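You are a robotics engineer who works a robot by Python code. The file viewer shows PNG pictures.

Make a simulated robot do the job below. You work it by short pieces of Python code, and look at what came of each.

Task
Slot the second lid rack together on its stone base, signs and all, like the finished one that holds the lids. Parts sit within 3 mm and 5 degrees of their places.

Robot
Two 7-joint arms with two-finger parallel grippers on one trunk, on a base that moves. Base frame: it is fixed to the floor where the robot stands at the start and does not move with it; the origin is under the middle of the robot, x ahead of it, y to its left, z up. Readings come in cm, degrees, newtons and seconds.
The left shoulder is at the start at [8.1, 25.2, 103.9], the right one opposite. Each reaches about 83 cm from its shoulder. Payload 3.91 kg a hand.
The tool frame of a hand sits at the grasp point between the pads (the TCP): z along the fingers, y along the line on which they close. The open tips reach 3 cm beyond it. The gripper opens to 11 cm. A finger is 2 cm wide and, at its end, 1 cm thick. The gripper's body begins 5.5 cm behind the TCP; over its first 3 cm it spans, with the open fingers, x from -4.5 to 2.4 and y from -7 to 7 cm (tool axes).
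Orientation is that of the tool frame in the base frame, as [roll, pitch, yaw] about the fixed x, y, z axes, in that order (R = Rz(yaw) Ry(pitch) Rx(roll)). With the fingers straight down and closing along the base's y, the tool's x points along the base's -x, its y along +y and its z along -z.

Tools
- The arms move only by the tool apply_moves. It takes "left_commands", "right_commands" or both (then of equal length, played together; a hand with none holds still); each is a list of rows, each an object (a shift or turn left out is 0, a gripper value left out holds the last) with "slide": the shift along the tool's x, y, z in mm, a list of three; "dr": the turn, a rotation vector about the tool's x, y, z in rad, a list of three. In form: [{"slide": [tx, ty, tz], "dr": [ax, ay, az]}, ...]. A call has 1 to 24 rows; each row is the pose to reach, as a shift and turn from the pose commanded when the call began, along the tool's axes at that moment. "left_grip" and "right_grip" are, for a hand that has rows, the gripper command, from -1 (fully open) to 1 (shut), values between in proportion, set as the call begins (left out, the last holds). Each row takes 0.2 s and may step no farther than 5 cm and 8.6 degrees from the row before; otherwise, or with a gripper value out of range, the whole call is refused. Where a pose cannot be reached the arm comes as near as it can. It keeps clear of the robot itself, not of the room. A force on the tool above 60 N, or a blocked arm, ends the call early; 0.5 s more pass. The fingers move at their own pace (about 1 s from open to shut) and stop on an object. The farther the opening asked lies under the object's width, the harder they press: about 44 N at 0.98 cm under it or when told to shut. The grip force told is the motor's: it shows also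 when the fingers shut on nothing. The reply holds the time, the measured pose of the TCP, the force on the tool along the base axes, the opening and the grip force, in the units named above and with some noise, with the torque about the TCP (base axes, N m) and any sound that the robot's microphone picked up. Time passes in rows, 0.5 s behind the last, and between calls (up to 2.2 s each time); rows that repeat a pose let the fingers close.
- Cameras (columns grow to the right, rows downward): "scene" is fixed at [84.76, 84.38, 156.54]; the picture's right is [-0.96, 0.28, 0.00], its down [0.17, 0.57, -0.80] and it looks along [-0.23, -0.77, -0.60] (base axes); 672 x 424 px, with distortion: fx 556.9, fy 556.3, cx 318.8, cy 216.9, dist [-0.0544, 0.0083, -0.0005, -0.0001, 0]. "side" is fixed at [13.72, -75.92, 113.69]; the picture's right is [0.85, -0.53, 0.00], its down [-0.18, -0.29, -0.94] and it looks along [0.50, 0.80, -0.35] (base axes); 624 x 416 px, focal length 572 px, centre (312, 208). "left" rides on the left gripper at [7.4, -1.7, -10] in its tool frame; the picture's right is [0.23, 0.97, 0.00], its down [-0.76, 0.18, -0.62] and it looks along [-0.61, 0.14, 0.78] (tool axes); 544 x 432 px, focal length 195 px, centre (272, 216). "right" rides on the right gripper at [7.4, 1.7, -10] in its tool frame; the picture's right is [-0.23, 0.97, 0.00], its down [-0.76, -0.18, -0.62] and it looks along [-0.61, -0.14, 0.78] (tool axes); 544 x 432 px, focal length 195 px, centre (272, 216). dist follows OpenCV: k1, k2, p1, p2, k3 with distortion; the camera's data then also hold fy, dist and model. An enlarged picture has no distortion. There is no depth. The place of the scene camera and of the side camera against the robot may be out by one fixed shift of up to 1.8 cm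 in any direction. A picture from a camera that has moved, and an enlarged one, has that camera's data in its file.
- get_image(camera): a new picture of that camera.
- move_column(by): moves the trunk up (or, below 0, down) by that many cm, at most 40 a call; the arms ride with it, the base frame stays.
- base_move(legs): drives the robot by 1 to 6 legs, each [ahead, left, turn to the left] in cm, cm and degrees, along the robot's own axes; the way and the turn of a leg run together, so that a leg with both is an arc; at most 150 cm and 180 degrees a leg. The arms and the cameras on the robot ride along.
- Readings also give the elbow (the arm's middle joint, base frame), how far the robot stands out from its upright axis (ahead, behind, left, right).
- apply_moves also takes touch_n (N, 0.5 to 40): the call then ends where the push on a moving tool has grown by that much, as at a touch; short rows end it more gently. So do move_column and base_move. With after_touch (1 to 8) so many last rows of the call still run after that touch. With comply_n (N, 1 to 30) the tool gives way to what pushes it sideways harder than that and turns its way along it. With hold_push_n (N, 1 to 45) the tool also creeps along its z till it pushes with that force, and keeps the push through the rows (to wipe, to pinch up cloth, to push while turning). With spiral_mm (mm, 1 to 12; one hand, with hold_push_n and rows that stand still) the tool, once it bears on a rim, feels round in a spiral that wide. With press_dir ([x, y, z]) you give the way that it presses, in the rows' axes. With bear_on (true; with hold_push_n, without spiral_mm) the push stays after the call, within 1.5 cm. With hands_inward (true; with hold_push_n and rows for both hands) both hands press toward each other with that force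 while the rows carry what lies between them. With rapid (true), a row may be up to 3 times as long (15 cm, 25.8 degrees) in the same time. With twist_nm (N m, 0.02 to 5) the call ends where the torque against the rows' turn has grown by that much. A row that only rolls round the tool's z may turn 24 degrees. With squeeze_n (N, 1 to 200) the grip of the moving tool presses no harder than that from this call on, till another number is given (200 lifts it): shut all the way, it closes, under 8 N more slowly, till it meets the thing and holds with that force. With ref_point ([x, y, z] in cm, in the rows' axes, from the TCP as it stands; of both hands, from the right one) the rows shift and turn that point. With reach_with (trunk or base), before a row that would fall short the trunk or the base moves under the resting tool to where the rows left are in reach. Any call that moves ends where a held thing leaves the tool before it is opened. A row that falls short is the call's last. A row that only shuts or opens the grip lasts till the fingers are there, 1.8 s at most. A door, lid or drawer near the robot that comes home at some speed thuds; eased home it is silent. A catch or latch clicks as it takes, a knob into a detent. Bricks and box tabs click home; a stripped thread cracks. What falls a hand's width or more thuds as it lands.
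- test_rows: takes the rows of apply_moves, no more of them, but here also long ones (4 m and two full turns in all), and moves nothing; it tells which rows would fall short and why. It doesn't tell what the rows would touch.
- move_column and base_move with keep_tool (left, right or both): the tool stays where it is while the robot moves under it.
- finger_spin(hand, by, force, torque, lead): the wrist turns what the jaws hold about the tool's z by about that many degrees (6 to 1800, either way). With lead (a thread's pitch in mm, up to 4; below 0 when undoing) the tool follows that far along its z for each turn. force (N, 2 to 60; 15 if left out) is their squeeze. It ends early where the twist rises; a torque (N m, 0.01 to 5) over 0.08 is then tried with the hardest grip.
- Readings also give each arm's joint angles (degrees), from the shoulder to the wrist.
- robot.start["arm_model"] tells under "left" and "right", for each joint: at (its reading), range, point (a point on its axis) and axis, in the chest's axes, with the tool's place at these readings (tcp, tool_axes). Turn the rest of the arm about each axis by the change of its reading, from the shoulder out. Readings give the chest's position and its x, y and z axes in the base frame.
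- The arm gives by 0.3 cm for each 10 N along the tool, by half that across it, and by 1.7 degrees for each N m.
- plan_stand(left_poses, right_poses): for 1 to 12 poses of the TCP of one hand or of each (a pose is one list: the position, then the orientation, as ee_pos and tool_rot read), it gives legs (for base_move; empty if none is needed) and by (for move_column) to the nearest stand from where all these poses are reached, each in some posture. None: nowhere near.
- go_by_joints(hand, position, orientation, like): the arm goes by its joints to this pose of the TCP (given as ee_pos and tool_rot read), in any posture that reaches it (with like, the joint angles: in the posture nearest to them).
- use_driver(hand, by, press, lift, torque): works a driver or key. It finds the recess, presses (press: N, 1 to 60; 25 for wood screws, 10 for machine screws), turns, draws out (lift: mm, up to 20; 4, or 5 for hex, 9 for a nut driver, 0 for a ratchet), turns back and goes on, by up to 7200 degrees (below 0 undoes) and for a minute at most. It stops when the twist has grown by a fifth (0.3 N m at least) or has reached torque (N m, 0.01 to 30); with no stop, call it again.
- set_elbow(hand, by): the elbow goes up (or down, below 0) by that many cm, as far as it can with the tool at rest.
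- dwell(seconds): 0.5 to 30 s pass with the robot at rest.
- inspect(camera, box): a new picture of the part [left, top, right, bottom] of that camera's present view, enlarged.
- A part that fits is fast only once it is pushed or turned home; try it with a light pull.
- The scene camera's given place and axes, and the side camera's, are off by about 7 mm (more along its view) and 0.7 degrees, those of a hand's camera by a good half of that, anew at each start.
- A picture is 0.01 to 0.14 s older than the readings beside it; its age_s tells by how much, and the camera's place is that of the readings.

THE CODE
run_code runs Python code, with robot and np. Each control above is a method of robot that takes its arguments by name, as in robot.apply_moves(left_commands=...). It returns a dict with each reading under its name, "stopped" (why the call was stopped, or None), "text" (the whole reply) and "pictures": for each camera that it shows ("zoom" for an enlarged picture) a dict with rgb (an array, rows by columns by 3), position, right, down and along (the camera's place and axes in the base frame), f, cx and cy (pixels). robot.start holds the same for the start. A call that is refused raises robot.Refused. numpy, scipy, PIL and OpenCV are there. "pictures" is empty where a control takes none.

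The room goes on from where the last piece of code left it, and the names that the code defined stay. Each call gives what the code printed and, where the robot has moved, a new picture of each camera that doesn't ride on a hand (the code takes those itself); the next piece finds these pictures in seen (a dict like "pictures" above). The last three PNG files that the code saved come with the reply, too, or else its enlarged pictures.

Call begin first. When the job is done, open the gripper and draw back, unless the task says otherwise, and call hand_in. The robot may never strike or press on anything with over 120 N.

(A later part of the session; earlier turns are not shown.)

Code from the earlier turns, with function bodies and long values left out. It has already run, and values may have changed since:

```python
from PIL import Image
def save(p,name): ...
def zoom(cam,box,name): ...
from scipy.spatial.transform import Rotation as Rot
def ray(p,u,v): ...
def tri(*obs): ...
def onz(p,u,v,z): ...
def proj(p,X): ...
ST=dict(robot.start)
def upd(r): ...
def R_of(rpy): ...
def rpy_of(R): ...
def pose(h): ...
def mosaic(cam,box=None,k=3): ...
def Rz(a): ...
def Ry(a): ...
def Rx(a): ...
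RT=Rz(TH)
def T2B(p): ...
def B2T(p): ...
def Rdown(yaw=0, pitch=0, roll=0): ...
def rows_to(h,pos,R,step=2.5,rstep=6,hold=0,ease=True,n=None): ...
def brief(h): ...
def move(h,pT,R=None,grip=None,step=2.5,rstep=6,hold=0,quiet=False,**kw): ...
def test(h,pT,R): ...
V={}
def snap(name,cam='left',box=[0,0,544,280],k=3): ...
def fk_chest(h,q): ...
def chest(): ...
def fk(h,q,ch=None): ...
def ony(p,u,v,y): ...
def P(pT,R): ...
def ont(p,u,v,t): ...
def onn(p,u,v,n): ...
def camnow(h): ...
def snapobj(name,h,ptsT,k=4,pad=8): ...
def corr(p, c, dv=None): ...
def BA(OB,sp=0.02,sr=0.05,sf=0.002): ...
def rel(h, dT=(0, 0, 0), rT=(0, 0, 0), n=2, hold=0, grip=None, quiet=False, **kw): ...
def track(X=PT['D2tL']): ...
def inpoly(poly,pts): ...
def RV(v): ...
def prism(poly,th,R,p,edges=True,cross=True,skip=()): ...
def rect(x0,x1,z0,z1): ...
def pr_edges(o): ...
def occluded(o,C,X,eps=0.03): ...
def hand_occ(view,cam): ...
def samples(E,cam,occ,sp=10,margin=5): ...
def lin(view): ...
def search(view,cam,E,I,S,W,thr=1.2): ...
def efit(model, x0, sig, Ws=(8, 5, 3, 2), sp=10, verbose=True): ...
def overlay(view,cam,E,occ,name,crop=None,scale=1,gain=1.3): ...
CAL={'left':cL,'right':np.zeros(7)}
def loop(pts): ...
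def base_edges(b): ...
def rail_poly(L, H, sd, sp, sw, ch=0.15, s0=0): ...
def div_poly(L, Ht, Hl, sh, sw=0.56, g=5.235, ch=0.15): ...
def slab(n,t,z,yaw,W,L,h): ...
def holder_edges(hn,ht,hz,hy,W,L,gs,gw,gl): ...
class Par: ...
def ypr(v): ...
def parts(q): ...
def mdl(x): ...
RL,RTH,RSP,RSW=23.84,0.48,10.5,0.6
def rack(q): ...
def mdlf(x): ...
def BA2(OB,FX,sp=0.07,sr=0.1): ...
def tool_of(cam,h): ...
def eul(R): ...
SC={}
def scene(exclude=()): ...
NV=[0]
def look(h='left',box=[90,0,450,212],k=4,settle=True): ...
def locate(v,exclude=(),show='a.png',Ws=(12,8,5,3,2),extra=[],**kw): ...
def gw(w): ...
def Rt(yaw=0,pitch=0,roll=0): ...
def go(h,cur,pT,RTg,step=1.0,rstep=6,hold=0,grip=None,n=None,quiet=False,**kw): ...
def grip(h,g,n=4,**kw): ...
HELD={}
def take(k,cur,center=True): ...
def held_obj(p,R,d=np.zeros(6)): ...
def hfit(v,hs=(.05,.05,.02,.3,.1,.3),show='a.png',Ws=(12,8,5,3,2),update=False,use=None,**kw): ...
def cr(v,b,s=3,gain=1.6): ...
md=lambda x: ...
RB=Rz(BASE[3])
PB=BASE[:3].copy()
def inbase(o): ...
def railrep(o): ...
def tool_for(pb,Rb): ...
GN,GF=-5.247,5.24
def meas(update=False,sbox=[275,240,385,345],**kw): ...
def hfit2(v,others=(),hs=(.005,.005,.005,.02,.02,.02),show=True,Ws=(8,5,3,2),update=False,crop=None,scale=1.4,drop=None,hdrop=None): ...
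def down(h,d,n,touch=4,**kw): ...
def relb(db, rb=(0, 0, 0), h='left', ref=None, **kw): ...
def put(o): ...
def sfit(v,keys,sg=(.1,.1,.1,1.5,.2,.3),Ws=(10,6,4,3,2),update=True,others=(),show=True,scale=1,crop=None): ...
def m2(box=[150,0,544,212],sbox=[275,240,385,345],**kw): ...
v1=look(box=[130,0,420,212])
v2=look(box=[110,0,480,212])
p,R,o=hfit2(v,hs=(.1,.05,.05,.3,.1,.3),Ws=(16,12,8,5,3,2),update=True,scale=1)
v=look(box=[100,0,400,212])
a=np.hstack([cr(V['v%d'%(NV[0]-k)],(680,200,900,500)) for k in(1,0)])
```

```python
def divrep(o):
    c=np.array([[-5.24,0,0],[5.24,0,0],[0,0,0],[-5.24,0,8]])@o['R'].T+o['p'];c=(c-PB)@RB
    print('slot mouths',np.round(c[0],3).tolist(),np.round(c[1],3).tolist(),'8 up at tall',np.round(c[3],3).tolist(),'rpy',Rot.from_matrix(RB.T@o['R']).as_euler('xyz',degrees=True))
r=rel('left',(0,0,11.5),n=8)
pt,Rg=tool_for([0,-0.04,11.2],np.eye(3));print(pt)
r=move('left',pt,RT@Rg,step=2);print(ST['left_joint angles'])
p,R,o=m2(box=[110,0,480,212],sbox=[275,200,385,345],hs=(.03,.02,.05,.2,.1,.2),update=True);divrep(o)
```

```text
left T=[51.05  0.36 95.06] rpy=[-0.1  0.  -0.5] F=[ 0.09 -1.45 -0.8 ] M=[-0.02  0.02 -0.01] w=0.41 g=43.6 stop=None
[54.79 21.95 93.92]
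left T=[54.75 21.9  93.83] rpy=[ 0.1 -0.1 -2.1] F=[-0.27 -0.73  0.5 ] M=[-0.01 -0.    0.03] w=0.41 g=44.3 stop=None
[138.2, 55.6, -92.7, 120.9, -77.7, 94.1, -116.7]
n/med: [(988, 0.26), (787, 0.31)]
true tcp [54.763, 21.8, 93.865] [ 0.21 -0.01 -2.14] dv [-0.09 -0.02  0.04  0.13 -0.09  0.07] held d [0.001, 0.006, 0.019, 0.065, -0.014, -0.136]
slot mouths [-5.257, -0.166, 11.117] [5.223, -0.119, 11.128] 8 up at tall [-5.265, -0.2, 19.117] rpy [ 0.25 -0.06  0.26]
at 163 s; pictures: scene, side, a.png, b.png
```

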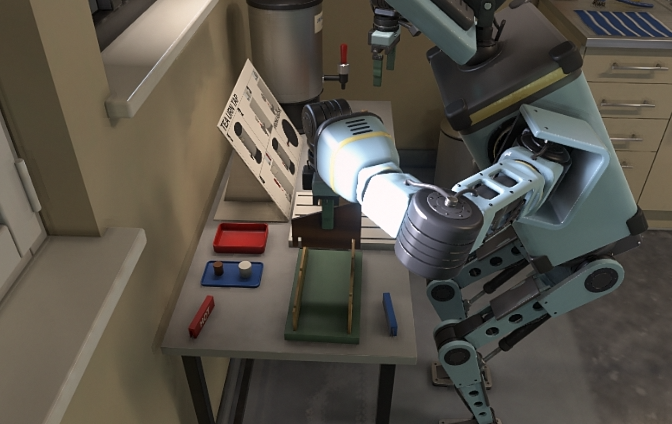

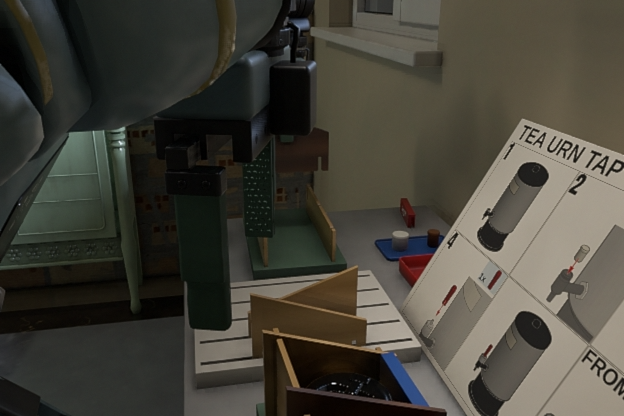

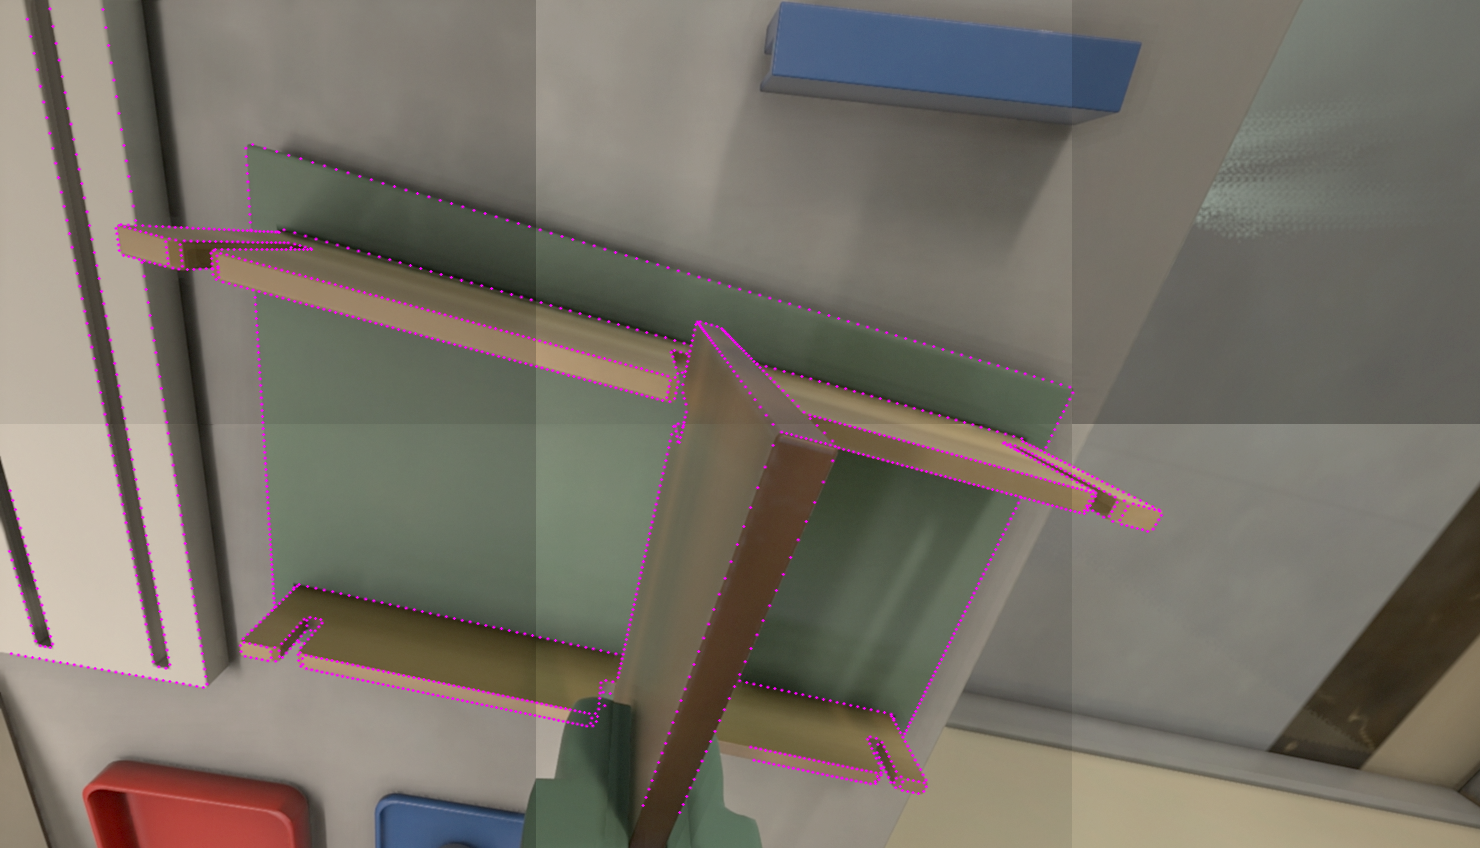

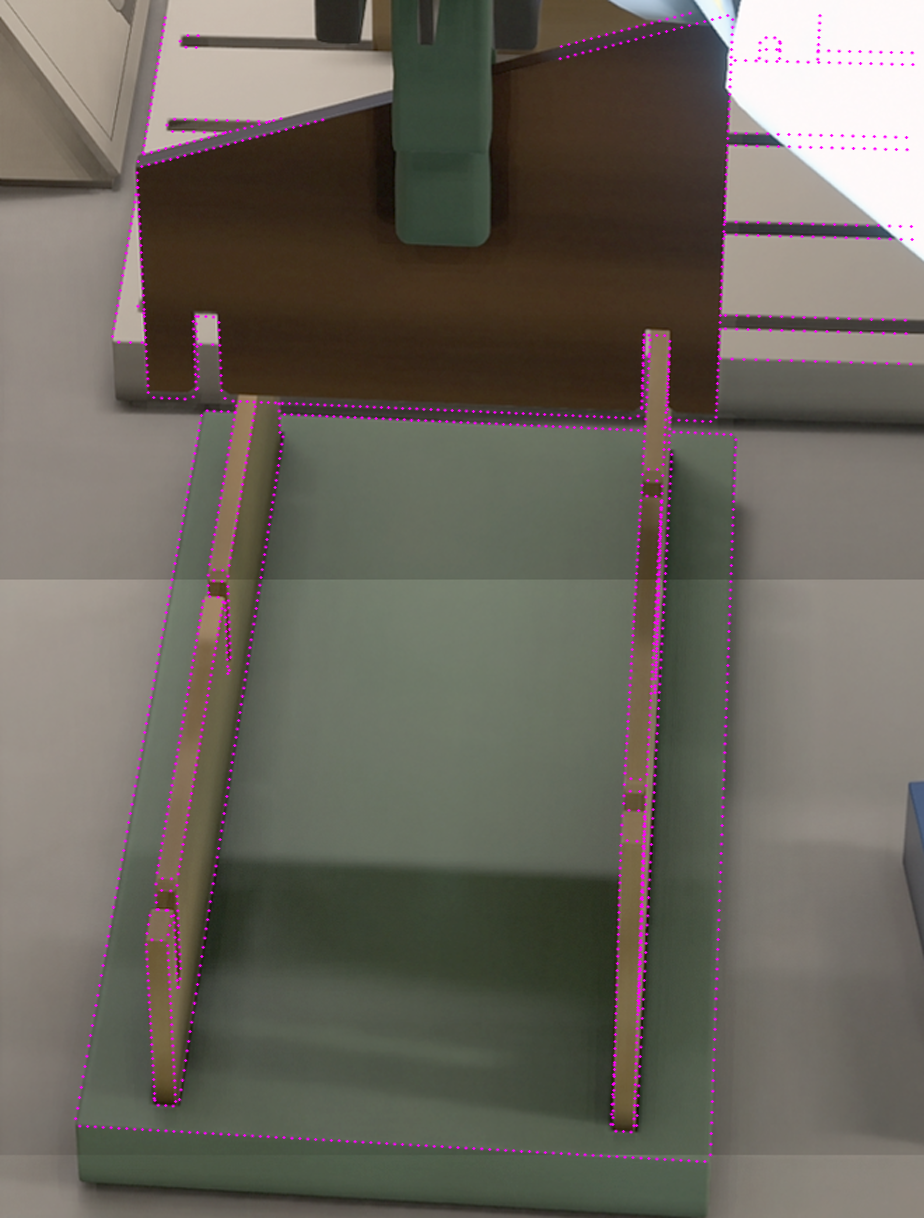

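```python
def stage(z,tt,Rb=np.eye(3),touch=4,step=0.4,gain_r=0.6,sbox=[275,215,385,345],box=[110,0,480,212],show=False,hs=(.005,.005,.005,.02,.02,.02)):
    global p,R,o
    pt,Rg=tool_for([0,tt,z],Rb)
    # turn only part of the way (joint play), keeping the part's origin on target
    Rg2=Rot.from_rotvec(Rot.from_matrix(Rg@R.T).as_rotvec()*gain_r).as_matrix()@R
    pt=pt+Rg@HELD['p']-Rg2@HELD['p']
    r=go('left',(p,R),pt,Rg2,step=step,touch_n=touch)
    p,R,o=m2(box=box,sbox=sbox,show=show,hs=hs);divrep(o);return r
r=stage(9.6,-0.04)
if not r['stopped']: r=stage(7.0,-0.04,show=True)
```

```text
left T=[54.83 21.99 92.33] rpy=[ 0.1  0.  -2.1] F=[ 0.5   0.39 -0.8 ] M=[ 0.02  0.02 -0.05] w=0.41 g=44.3 stop=None
n/med: [(991, 0.26), (662, 0.3)]
true tcp [54.829, 21.89, 92.452] [ 0.2  -0.   -2.15] dv [ 0.08 -0.11  0.01  0.06 -0.06  0.1 ] held d [-0.0, 0.0, -0.0, 0.001, -0.001, 0.001]
slot mouths [-5.196, -0.074, 9.705] [5.284, -0.028, 9.714] 8 up at tall [-5.202, -0.107, 17.705] rpy [ 0.24 -0.05  0.25]
left T=[54.64 22.16 89.72] rpy=[ 0.2  0.  -2.7] F=[ 0.58 -0.75 -0.4 ] M=[0.01 0.03 0.05] w=0.41 g=43.8 stop=None
n/med: [(977, 0.3), (646, 0.34)]
true tcp [54.771, 21.93, 89.74] [ 0.23 -0.01 -2.64] dv [ 0.02 -0.04 -0.03  0.16 -0.09  0.07] held d [0.0, 0.0, 0.001, 0.002, 0.001, -0.0]
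slot mouths [-5.254, 0.009, 6.992] [5.225, -0.035, 7.002] 8 up at tall [-5.262, -0.028, 14.992] rpy [ 0.26 -0.05 -0.24]
at 167 s; pictures: scene, side, a.png, b.png
```

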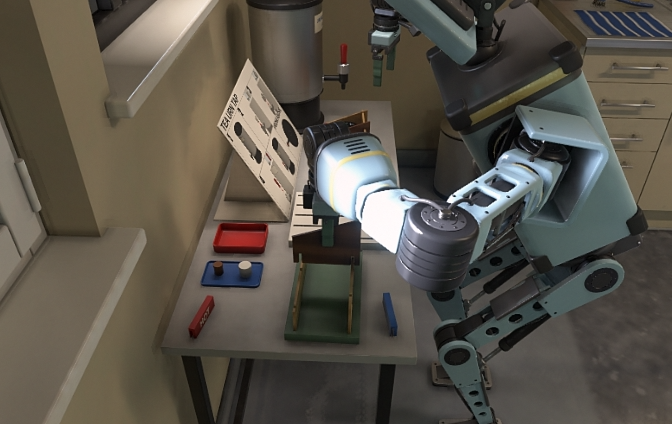

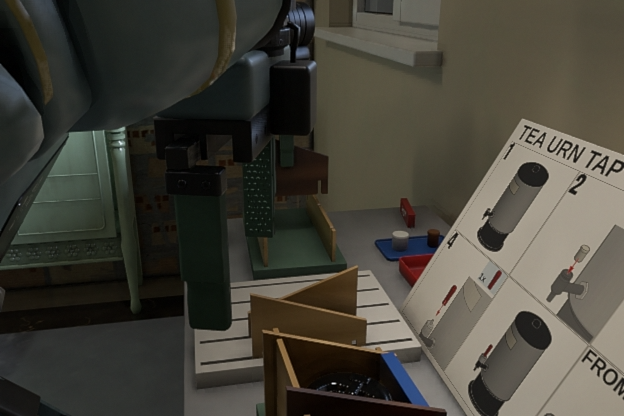

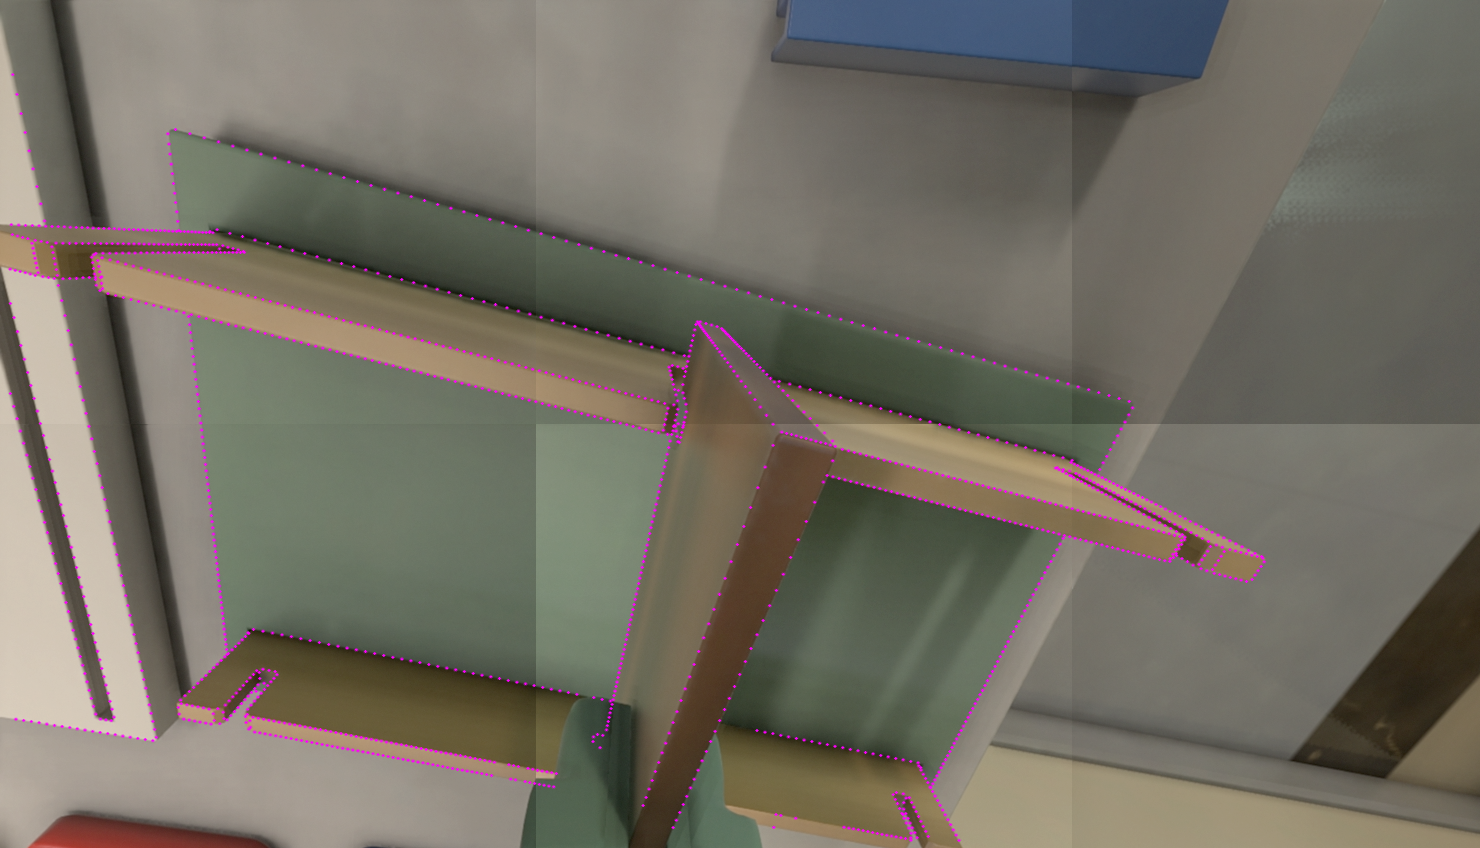

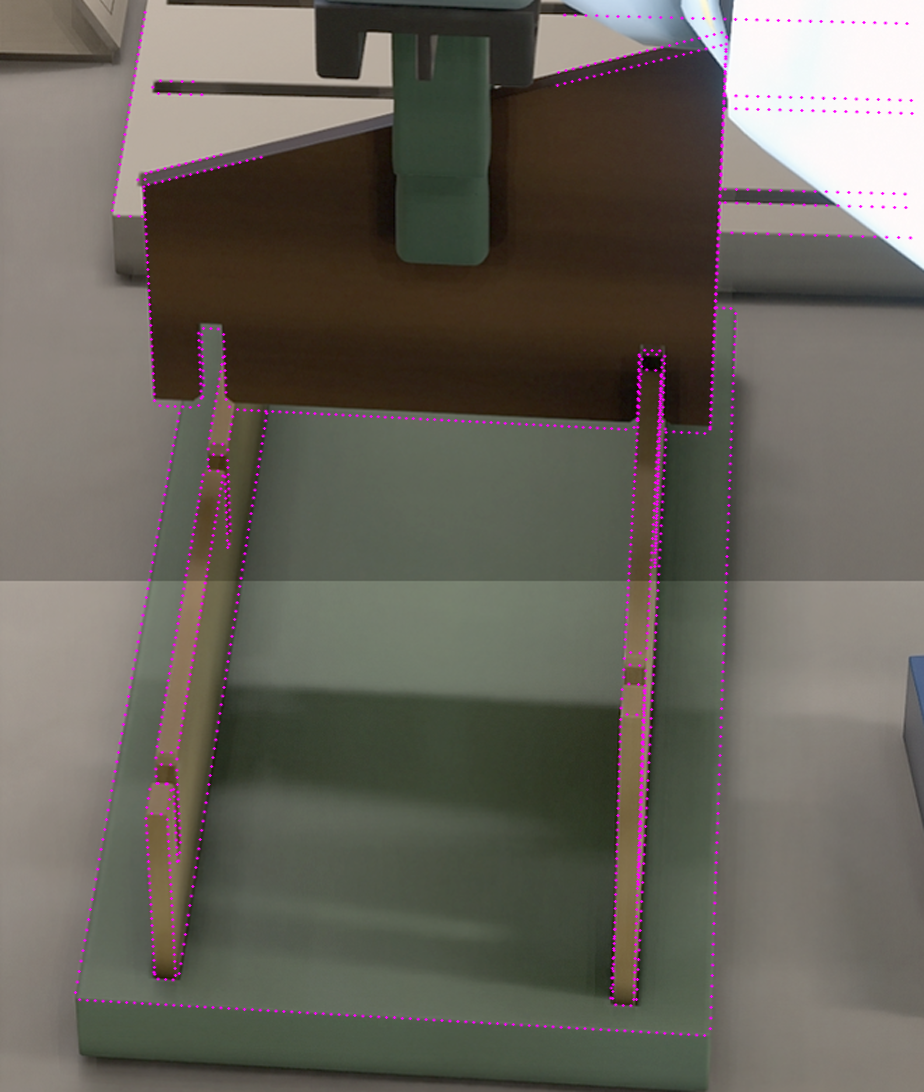

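```python
r=stage(3.2,-0.04,gain_r=0.3)
if not r['stopped']: r=stage(1.0,-0.04,gain_r=0.3,step=0.25)
if not r['stopped']: r=stage(-0.45,-0.04,gain_r=0,step=0.12,touch=6,show=True,hs=(.01,.01,.03,.1,.1,.1))
```

```text
left T=[54.77 21.97 85.98] rpy=[-0.4  0.2 -2.5] F=[-0.41 -0.04 -0.6 ] M=[-0.03  0.01 -0.03] w=0.41 g=44.3 stop=None
n/med: [(948, 0.32), (606, 0.4)]
true tcp [54.816, 21.884, 85.946] [-0.3  -0.03 -2.63] dv [ 0.07 -0.18 -0.07  0.17 -0.12 -0.01] held d [-0.002, -0.0, -0.002, -0.003, -0.0, 0.001]
slot mouths [-5.202, -0.113, 3.198] [5.278, -0.154, 3.212] 8 up at tall [-5.212, -0.077, 11.198] rpy [-0.26 -0.08 -0.23]
left T=[54.72 22.04 85.04] rpy=[-0.3  0.1 -2.5] F=[-0.29  0.22 -0.3 ] M=[ 0.05 -0.02 -0.01] w=0.41 g=44.0 stop=stopped in row 6 (left hand): the force on the tool changed by as much as was asked; the commanded pose now lies on the row's line, as far along as the tool got
n/med: [(909, 0.33), (609, 0.36)]
true tcp [54.768, 21.945, 85.098] [-0.24  0.11 -2.49] dv [-0.01 -0.09 -0.07  0.03 -0.04  0.02] held d [-0.001, -0.001, -0.003, -0.003, 0.003, -0.0]
slot mouths [-5.275, -0.058, 2.364] [5.205, -0.074, 2.351] 8 up at tall [-5.266, -0.03, 10.363] rpy [-0.2   0.07 -0.09]
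at 173 s; pictures: scene, side, 536_zoom.png, 537_zoom.png, 538_zoom.png
```

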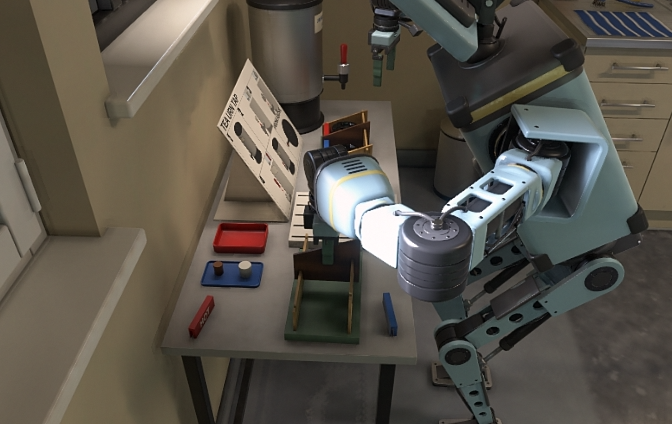

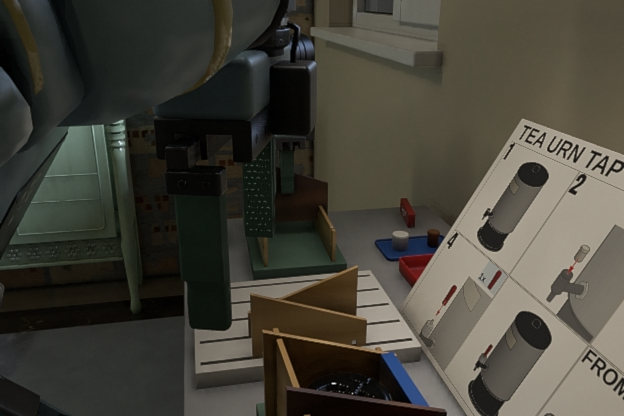

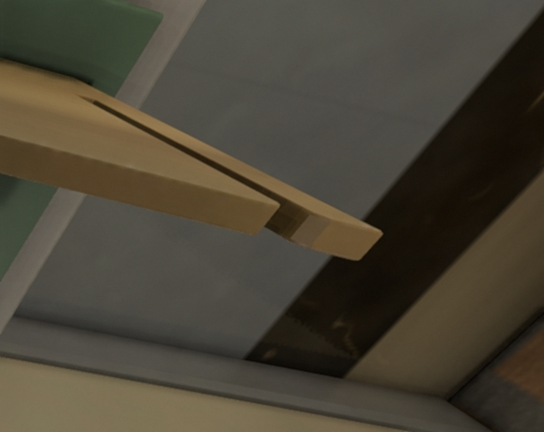

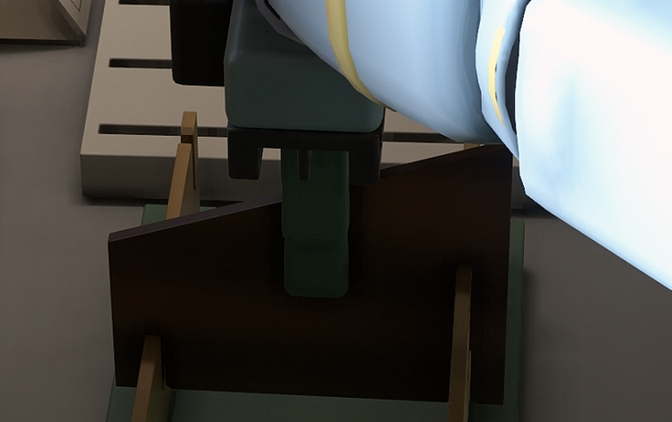

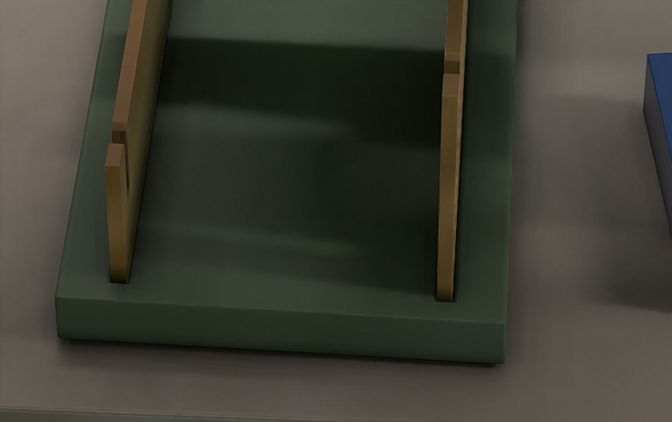

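```python
u=V['s'];E,occ=scene();EE=np.concatenate([E,pr_edges(o)])
cs=corr(u,CAL['scene'])
overlay(u,cs,EE,occ+[o],'a.png',crop=(80,300,240,440),scale=5,gain=2.2)
overlay(u,cs,EE,occ+[o],'b.png',crop=(380,300,540,440),scale=5,gain=2.2)
z=robot.inspect(camera='side',box=[245,180,349,250])['pictures']['zoom'];Image.fromarray(cr(z,(0,0,624,416),2,1.8)).save('c.png')
```

```text
at 173 s; pictures: a.png, b.png, c.png
```

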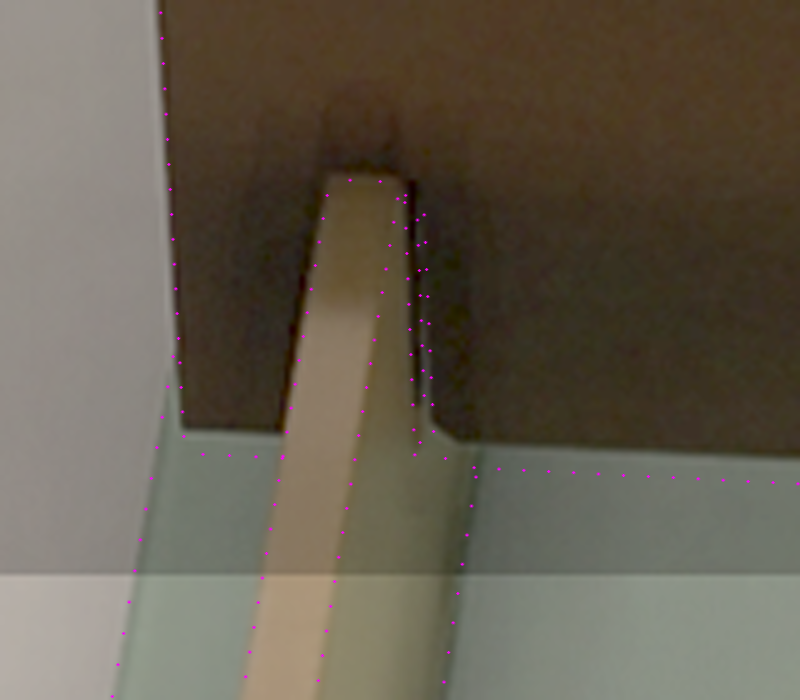

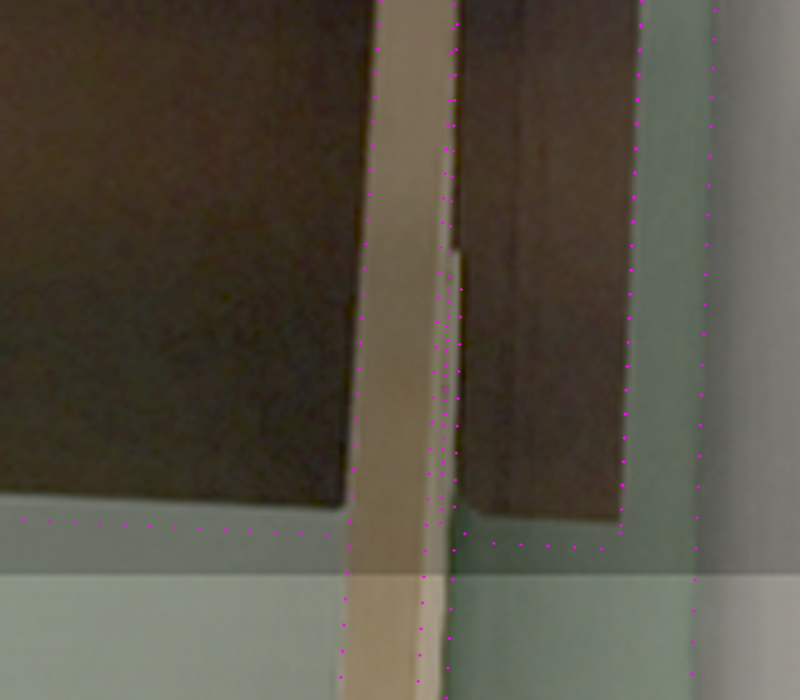

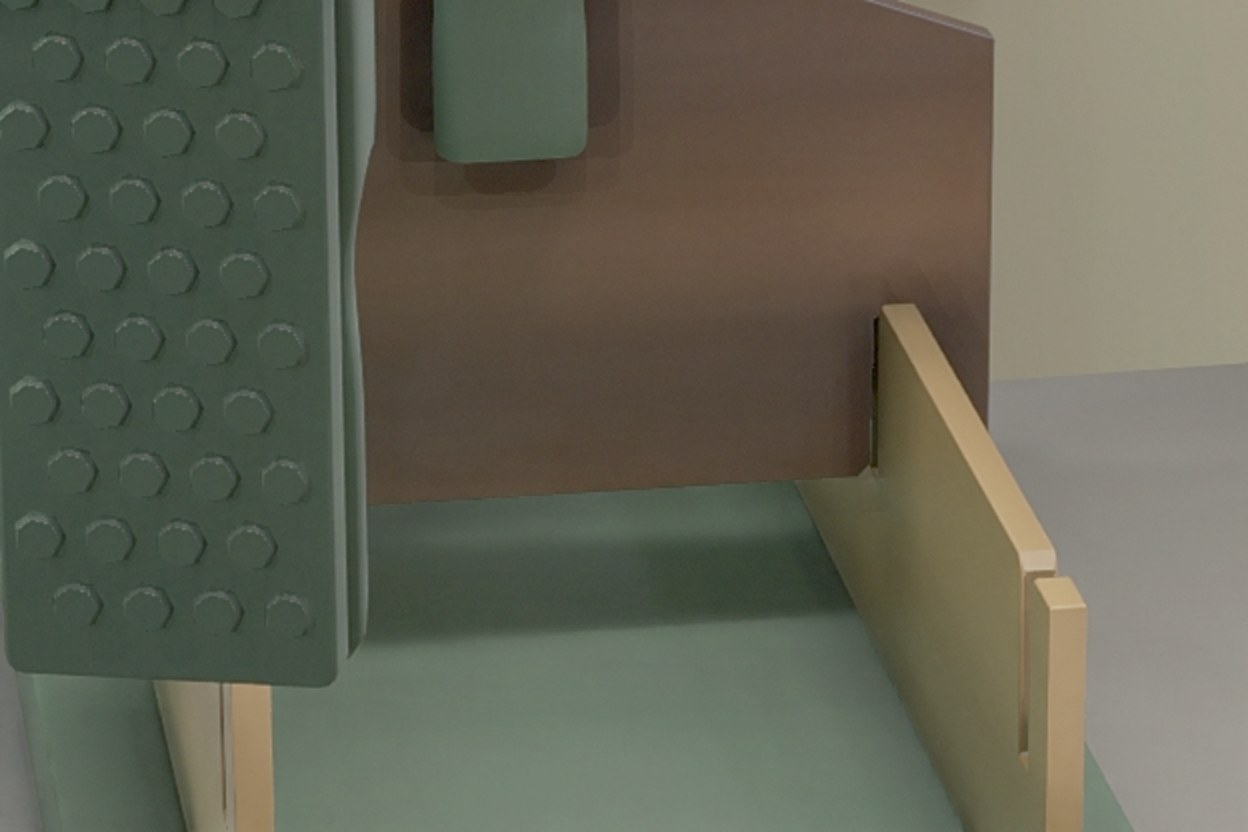

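```python
r=relb((0.03,0.04,0.0),n=1)
r=relb((0,0,-1.0),n=10,touch_n=7)
p,R,o=m2(box=[110,0,480,212],sbox=[275,215,385,345],show=True,hs=(.01,.01,.03,.1,.1,.1));divrep(o);print(brief('left'))
```

```text
left T=[54.72 22.03 85.05] rpy=[-0.3  0.1 -2.5] F=[ 0.44 -0.06 -0.9 ] M=[0.   0.   0.01] w=0.41 g=44.0 stop=None
left T=[54.78 22.09 84.14] rpy=[-0.3  0.1 -2.5] F=[ 0.73 -0.27 -0.4 ] M=[ 0.02  0.01 -0.01] w=0.41 g=43.9 stop=None
n/med: [(858, 0.34), (622, 0.37)]
true tcp [54.815, 21.937, 84.141] [-0.29  0.12 -2.5 ] dv [-0.09  0.02  0.04 -0.1  -0.02  0.07] held d [0.0, -0.003, -0.02, -0.004, -0.004, -0.007]
slot mouths [-5.229, -0.073, 1.423] [5.251, -0.091, 1.411] 8 up at tall [-5.219, -0.039, 9.423] rpy [-0.25  0.07 -0.1 ]
left T=[54.78 22.08 84.15] rpy=[-0.3  0.1 -2.5] F=[-0.92  0.21 -0.3 ] M=[-0.02 -0.02 -0.01] w=0.41 g=43.7 stop=None
at 176 s; pictures: scene, side, a.png, b.png
```

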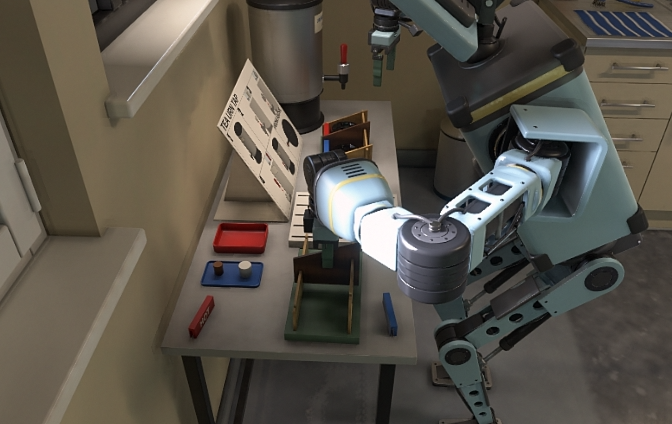

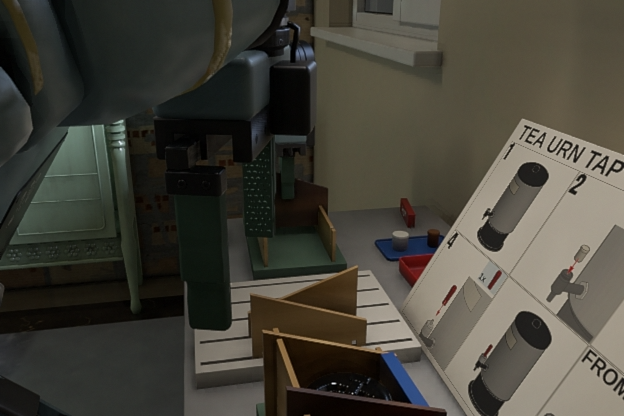

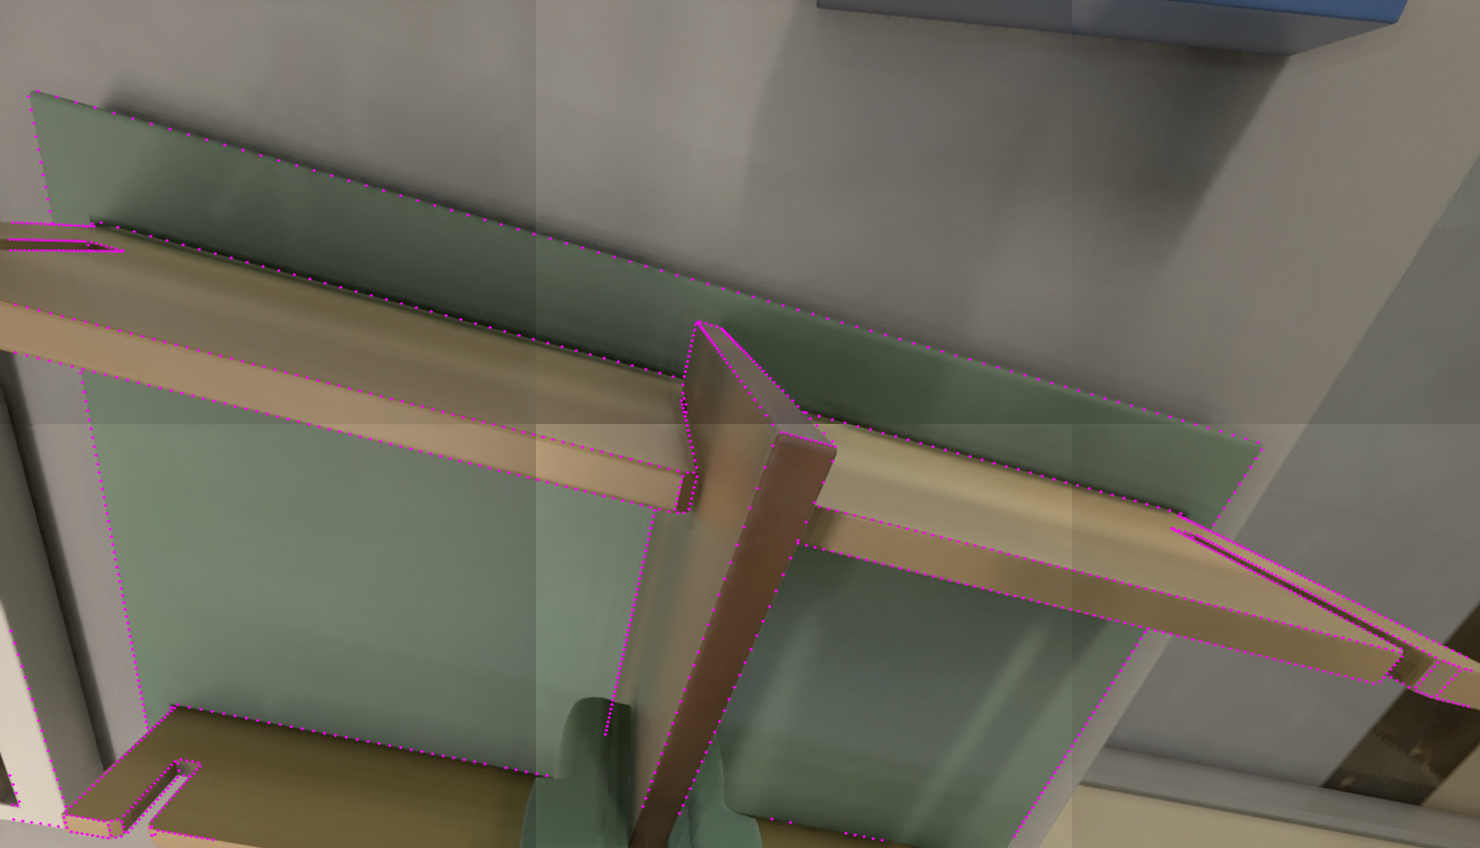

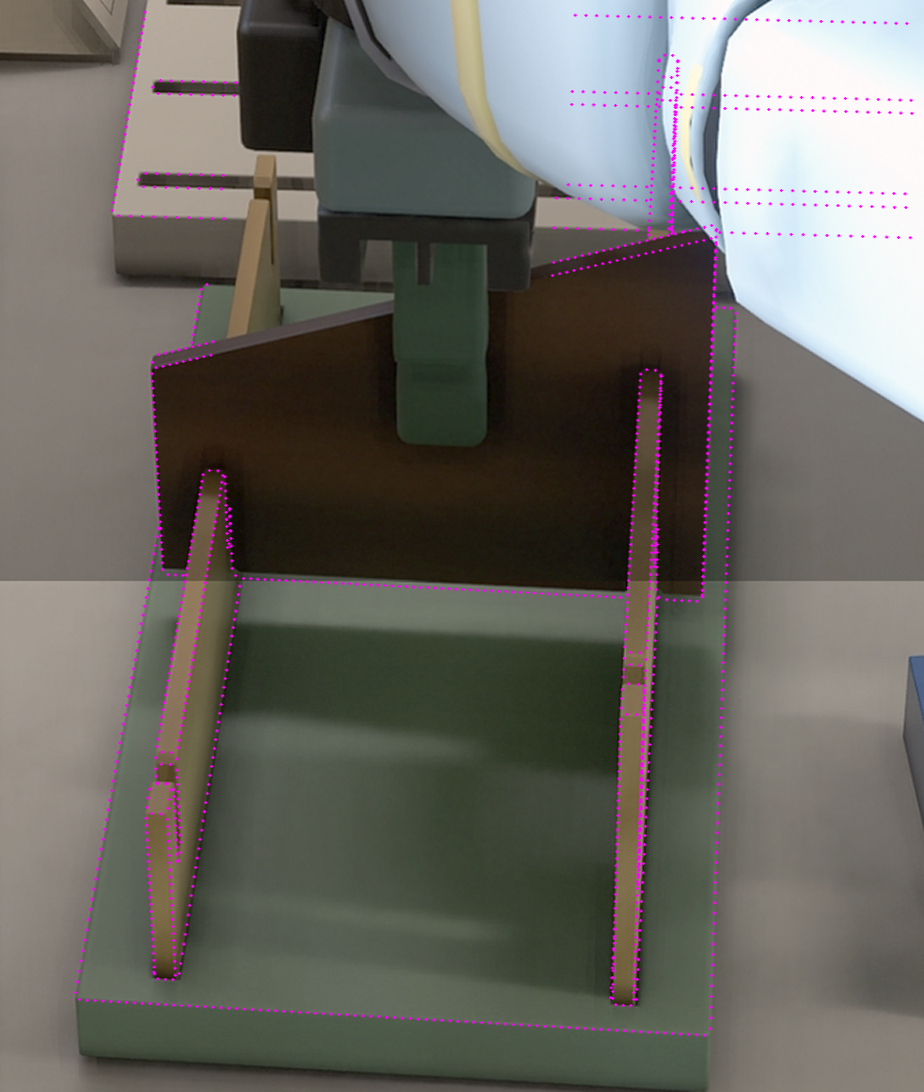

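```python
r=relb((0,0.02,-2.0),n=16,touch_n=7)
p,R,o=m2(box=[110,0,480,212],sbox=[275,215,385,345],show=True,hs=(.01,.01,.03,.1,.1,.1));divrep(o);print(brief('left'))
```

```text
left T=[54.85 22.02 82.71] rpy=[-0.3  0.  -2.6] F=[ 0.42 -0.28 -0.4 ] M=[ 0.02 -0.02 -0.01] w=0.41 g=44.1 stop=stopped in row 16 (left hand): the force on the tool changed by as much as was asked; the commanded pose now lies on the row's line, as far along as the tool got
n/med: [(741, 0.36), (602, 0.47)]
true tcp [54.817, 21.962, 82.607] [-0.33 -0.08 -2.5 ] dv [-0.12  0.02 -0.01 -0.03 -0.16  0.02] held d [0.0, -0.005, -0.025, -0.008, 0.017, -0.02]
slot mouths [-5.202, -0.056, -0.121] [5.278, -0.07, -0.101] 8 up at tall [-5.217, -0.017, 7.879] rpy [-0.28 -0.11 -0.08]
left T=[54.85 22.02 82.71] rpy=[-0.3  0.1 -2.6] F=[0.5  0.07 1.3 ] M=[-0.02 -0.05  0.02] w=0.41 g=43.7 stop=None
at 180 s; pictures: scene, side, a.png, b.png
```

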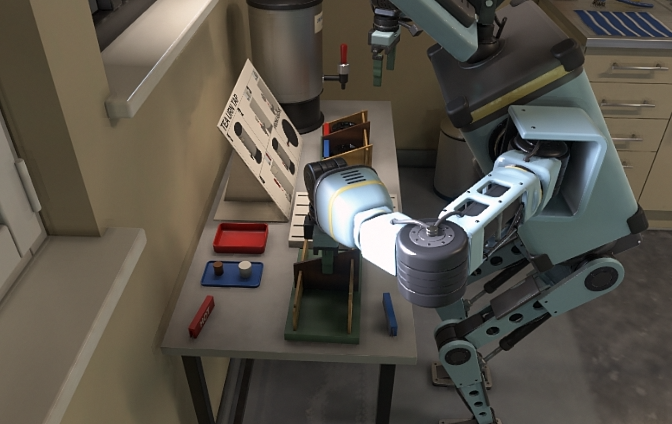

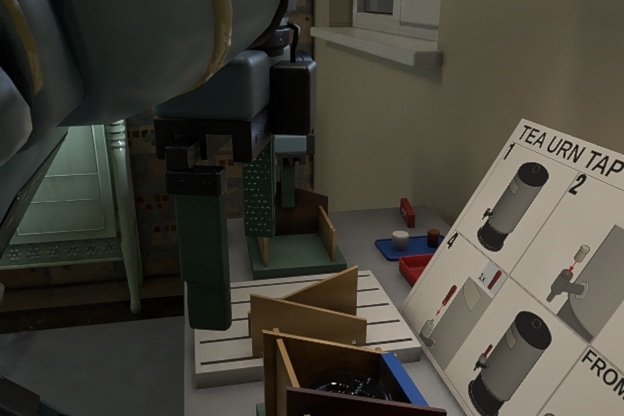

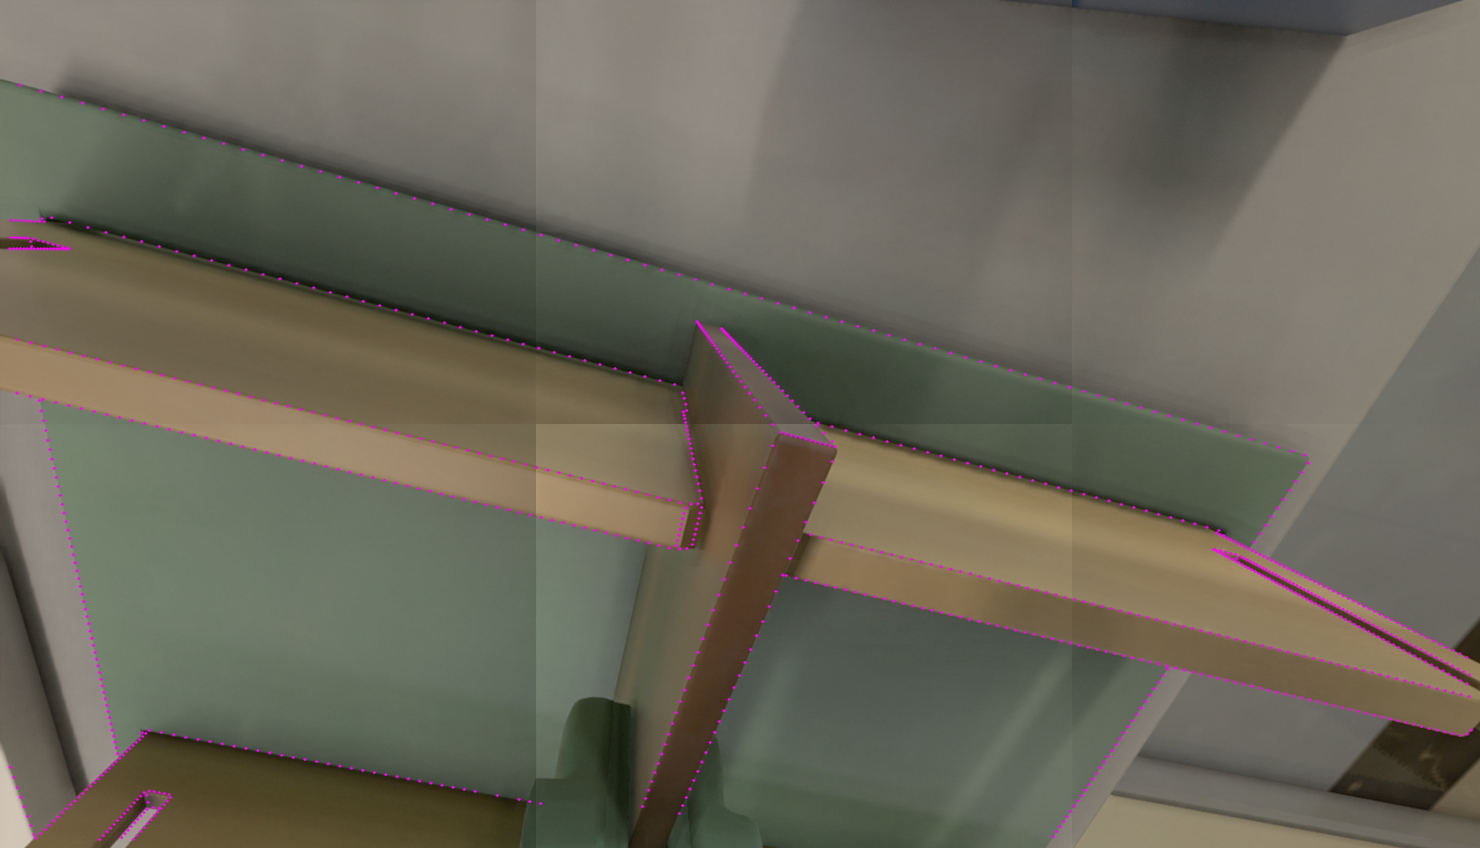

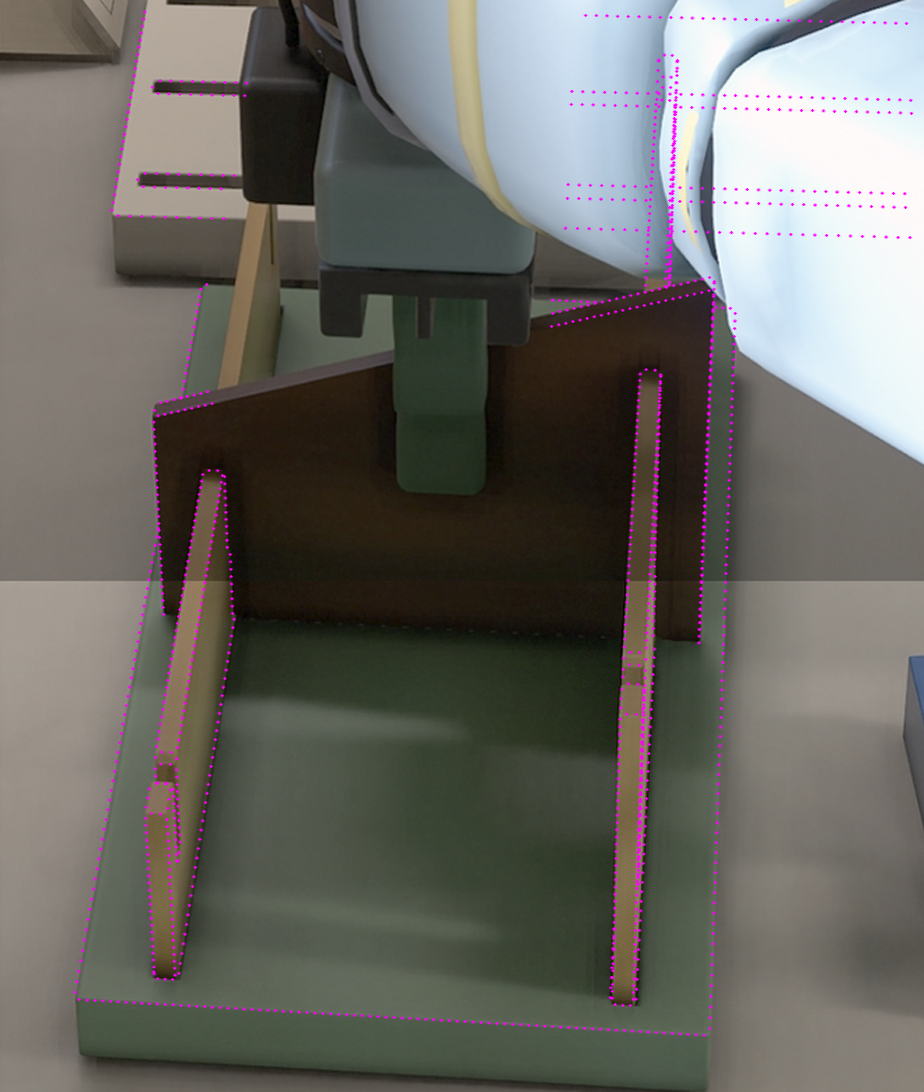

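```python
r=grip('left',gw(1.0),n=3);r=grip('left',gw(2.4),n=3)
put(prism(div_poly(13.35,11.45,11.45-4.83,2.45,sw=0.6,ch=0.15),RTH,RB,PB+RB@[0.02,-0.05,0]))
for k in('D1','D2'):
    H=82.48-72.66;SC[k]['poly']=np.array(div_poly(13.35,H,H-4.83,2.42,sw=0.6));SC[k]['p'][2]=72.66
r=rel('left',(0,0,11),n=8)
r=move('left',[53,10,94],Rdown(90),step=2)
print(test('left',[51.6,-8.4,94],Rdown(179.2)))
r=move('left',[51.6,-8.4,94],Rdown(179.2),step=2)
r=move('left',[51.6,-8.4,87.5],Rdown(179.2),step=2);print(ST['left_joint angles'])
v=look();p,R=sfit(v,['D2'],sg=(.05,.05,.02,1,.02,.1),Ws=(14,10,6,4,3,2))
print(SC['D2']['p'],Rot.from_matrix(SC['D2']['R']).as_euler('xyz',degrees=True))
```

```text
left T=[54.85 22.03 82.71] rpy=[-0.3  0.1 -2.6] F=[-0.54  0.02  0.9 ] M=[-0.04  0.02  0.  ] w=1.02 g=0.1 stop=None
left T=[54.85 22.03 82.71] rpy=[-0.3  0.1 -2.6] F=[-0.65 -0.55 -0.5 ] M=[-0.   -0.02 -0.02] w=2.41 g=0.1 stop=None
left T=[54.81 21.96 93.55] rpy=[-0.3  0.  -2.6] F=[-0.29  0.22  0.3 ] M=[ 0.01 -0.04  0.01] w=2.41 g=0.1 stop=None
left T=[53.08 10.09 93.93] rpy=[ 0.4 -0.2 90. ] F=[-1.17 -0.3   0.2 ] M=[-0.01  0.01 -0.05] w=2.41 g=0.0 stop=None
every row is in reach
left T=[51.71 -8.52 94.11] rpy=[  0.    0.1 179.2] F=[-0.13  0.06 -0.2 ] M=[ 0.02 -0.   -0.02] w=2.41 g=0.1 stop=None
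left T=[51.44 -8.37 87.49] rpy=[  0.    0.1 179.1] F=[-0.32 -0.01  0.1 ] M=[ 0.01 -0.02  0.01] w=2.41 g=0.0 stop=None
[139.3, 2.7, -105.0, 101.7, -75.9, 73.3, 93.7]
n/med: [(886, 0.29)]
true tcp [51.402, -8.411, 87.443] [  0.1    0.14 179.07] dv [-0.09  0.01 -0.02 -0.11 -0.02 -0.02]
D2 in base [-2.62, -30.482, -1.625] [  -0.07    0.   -178.54] d [ 0.02 -0.02 -0.   -0.01  0.   -0.08]
[51.25 -8.38 72.66] [ -0.07   0.   179.19]
at 193 s; pictures: scene, side, a.png
```

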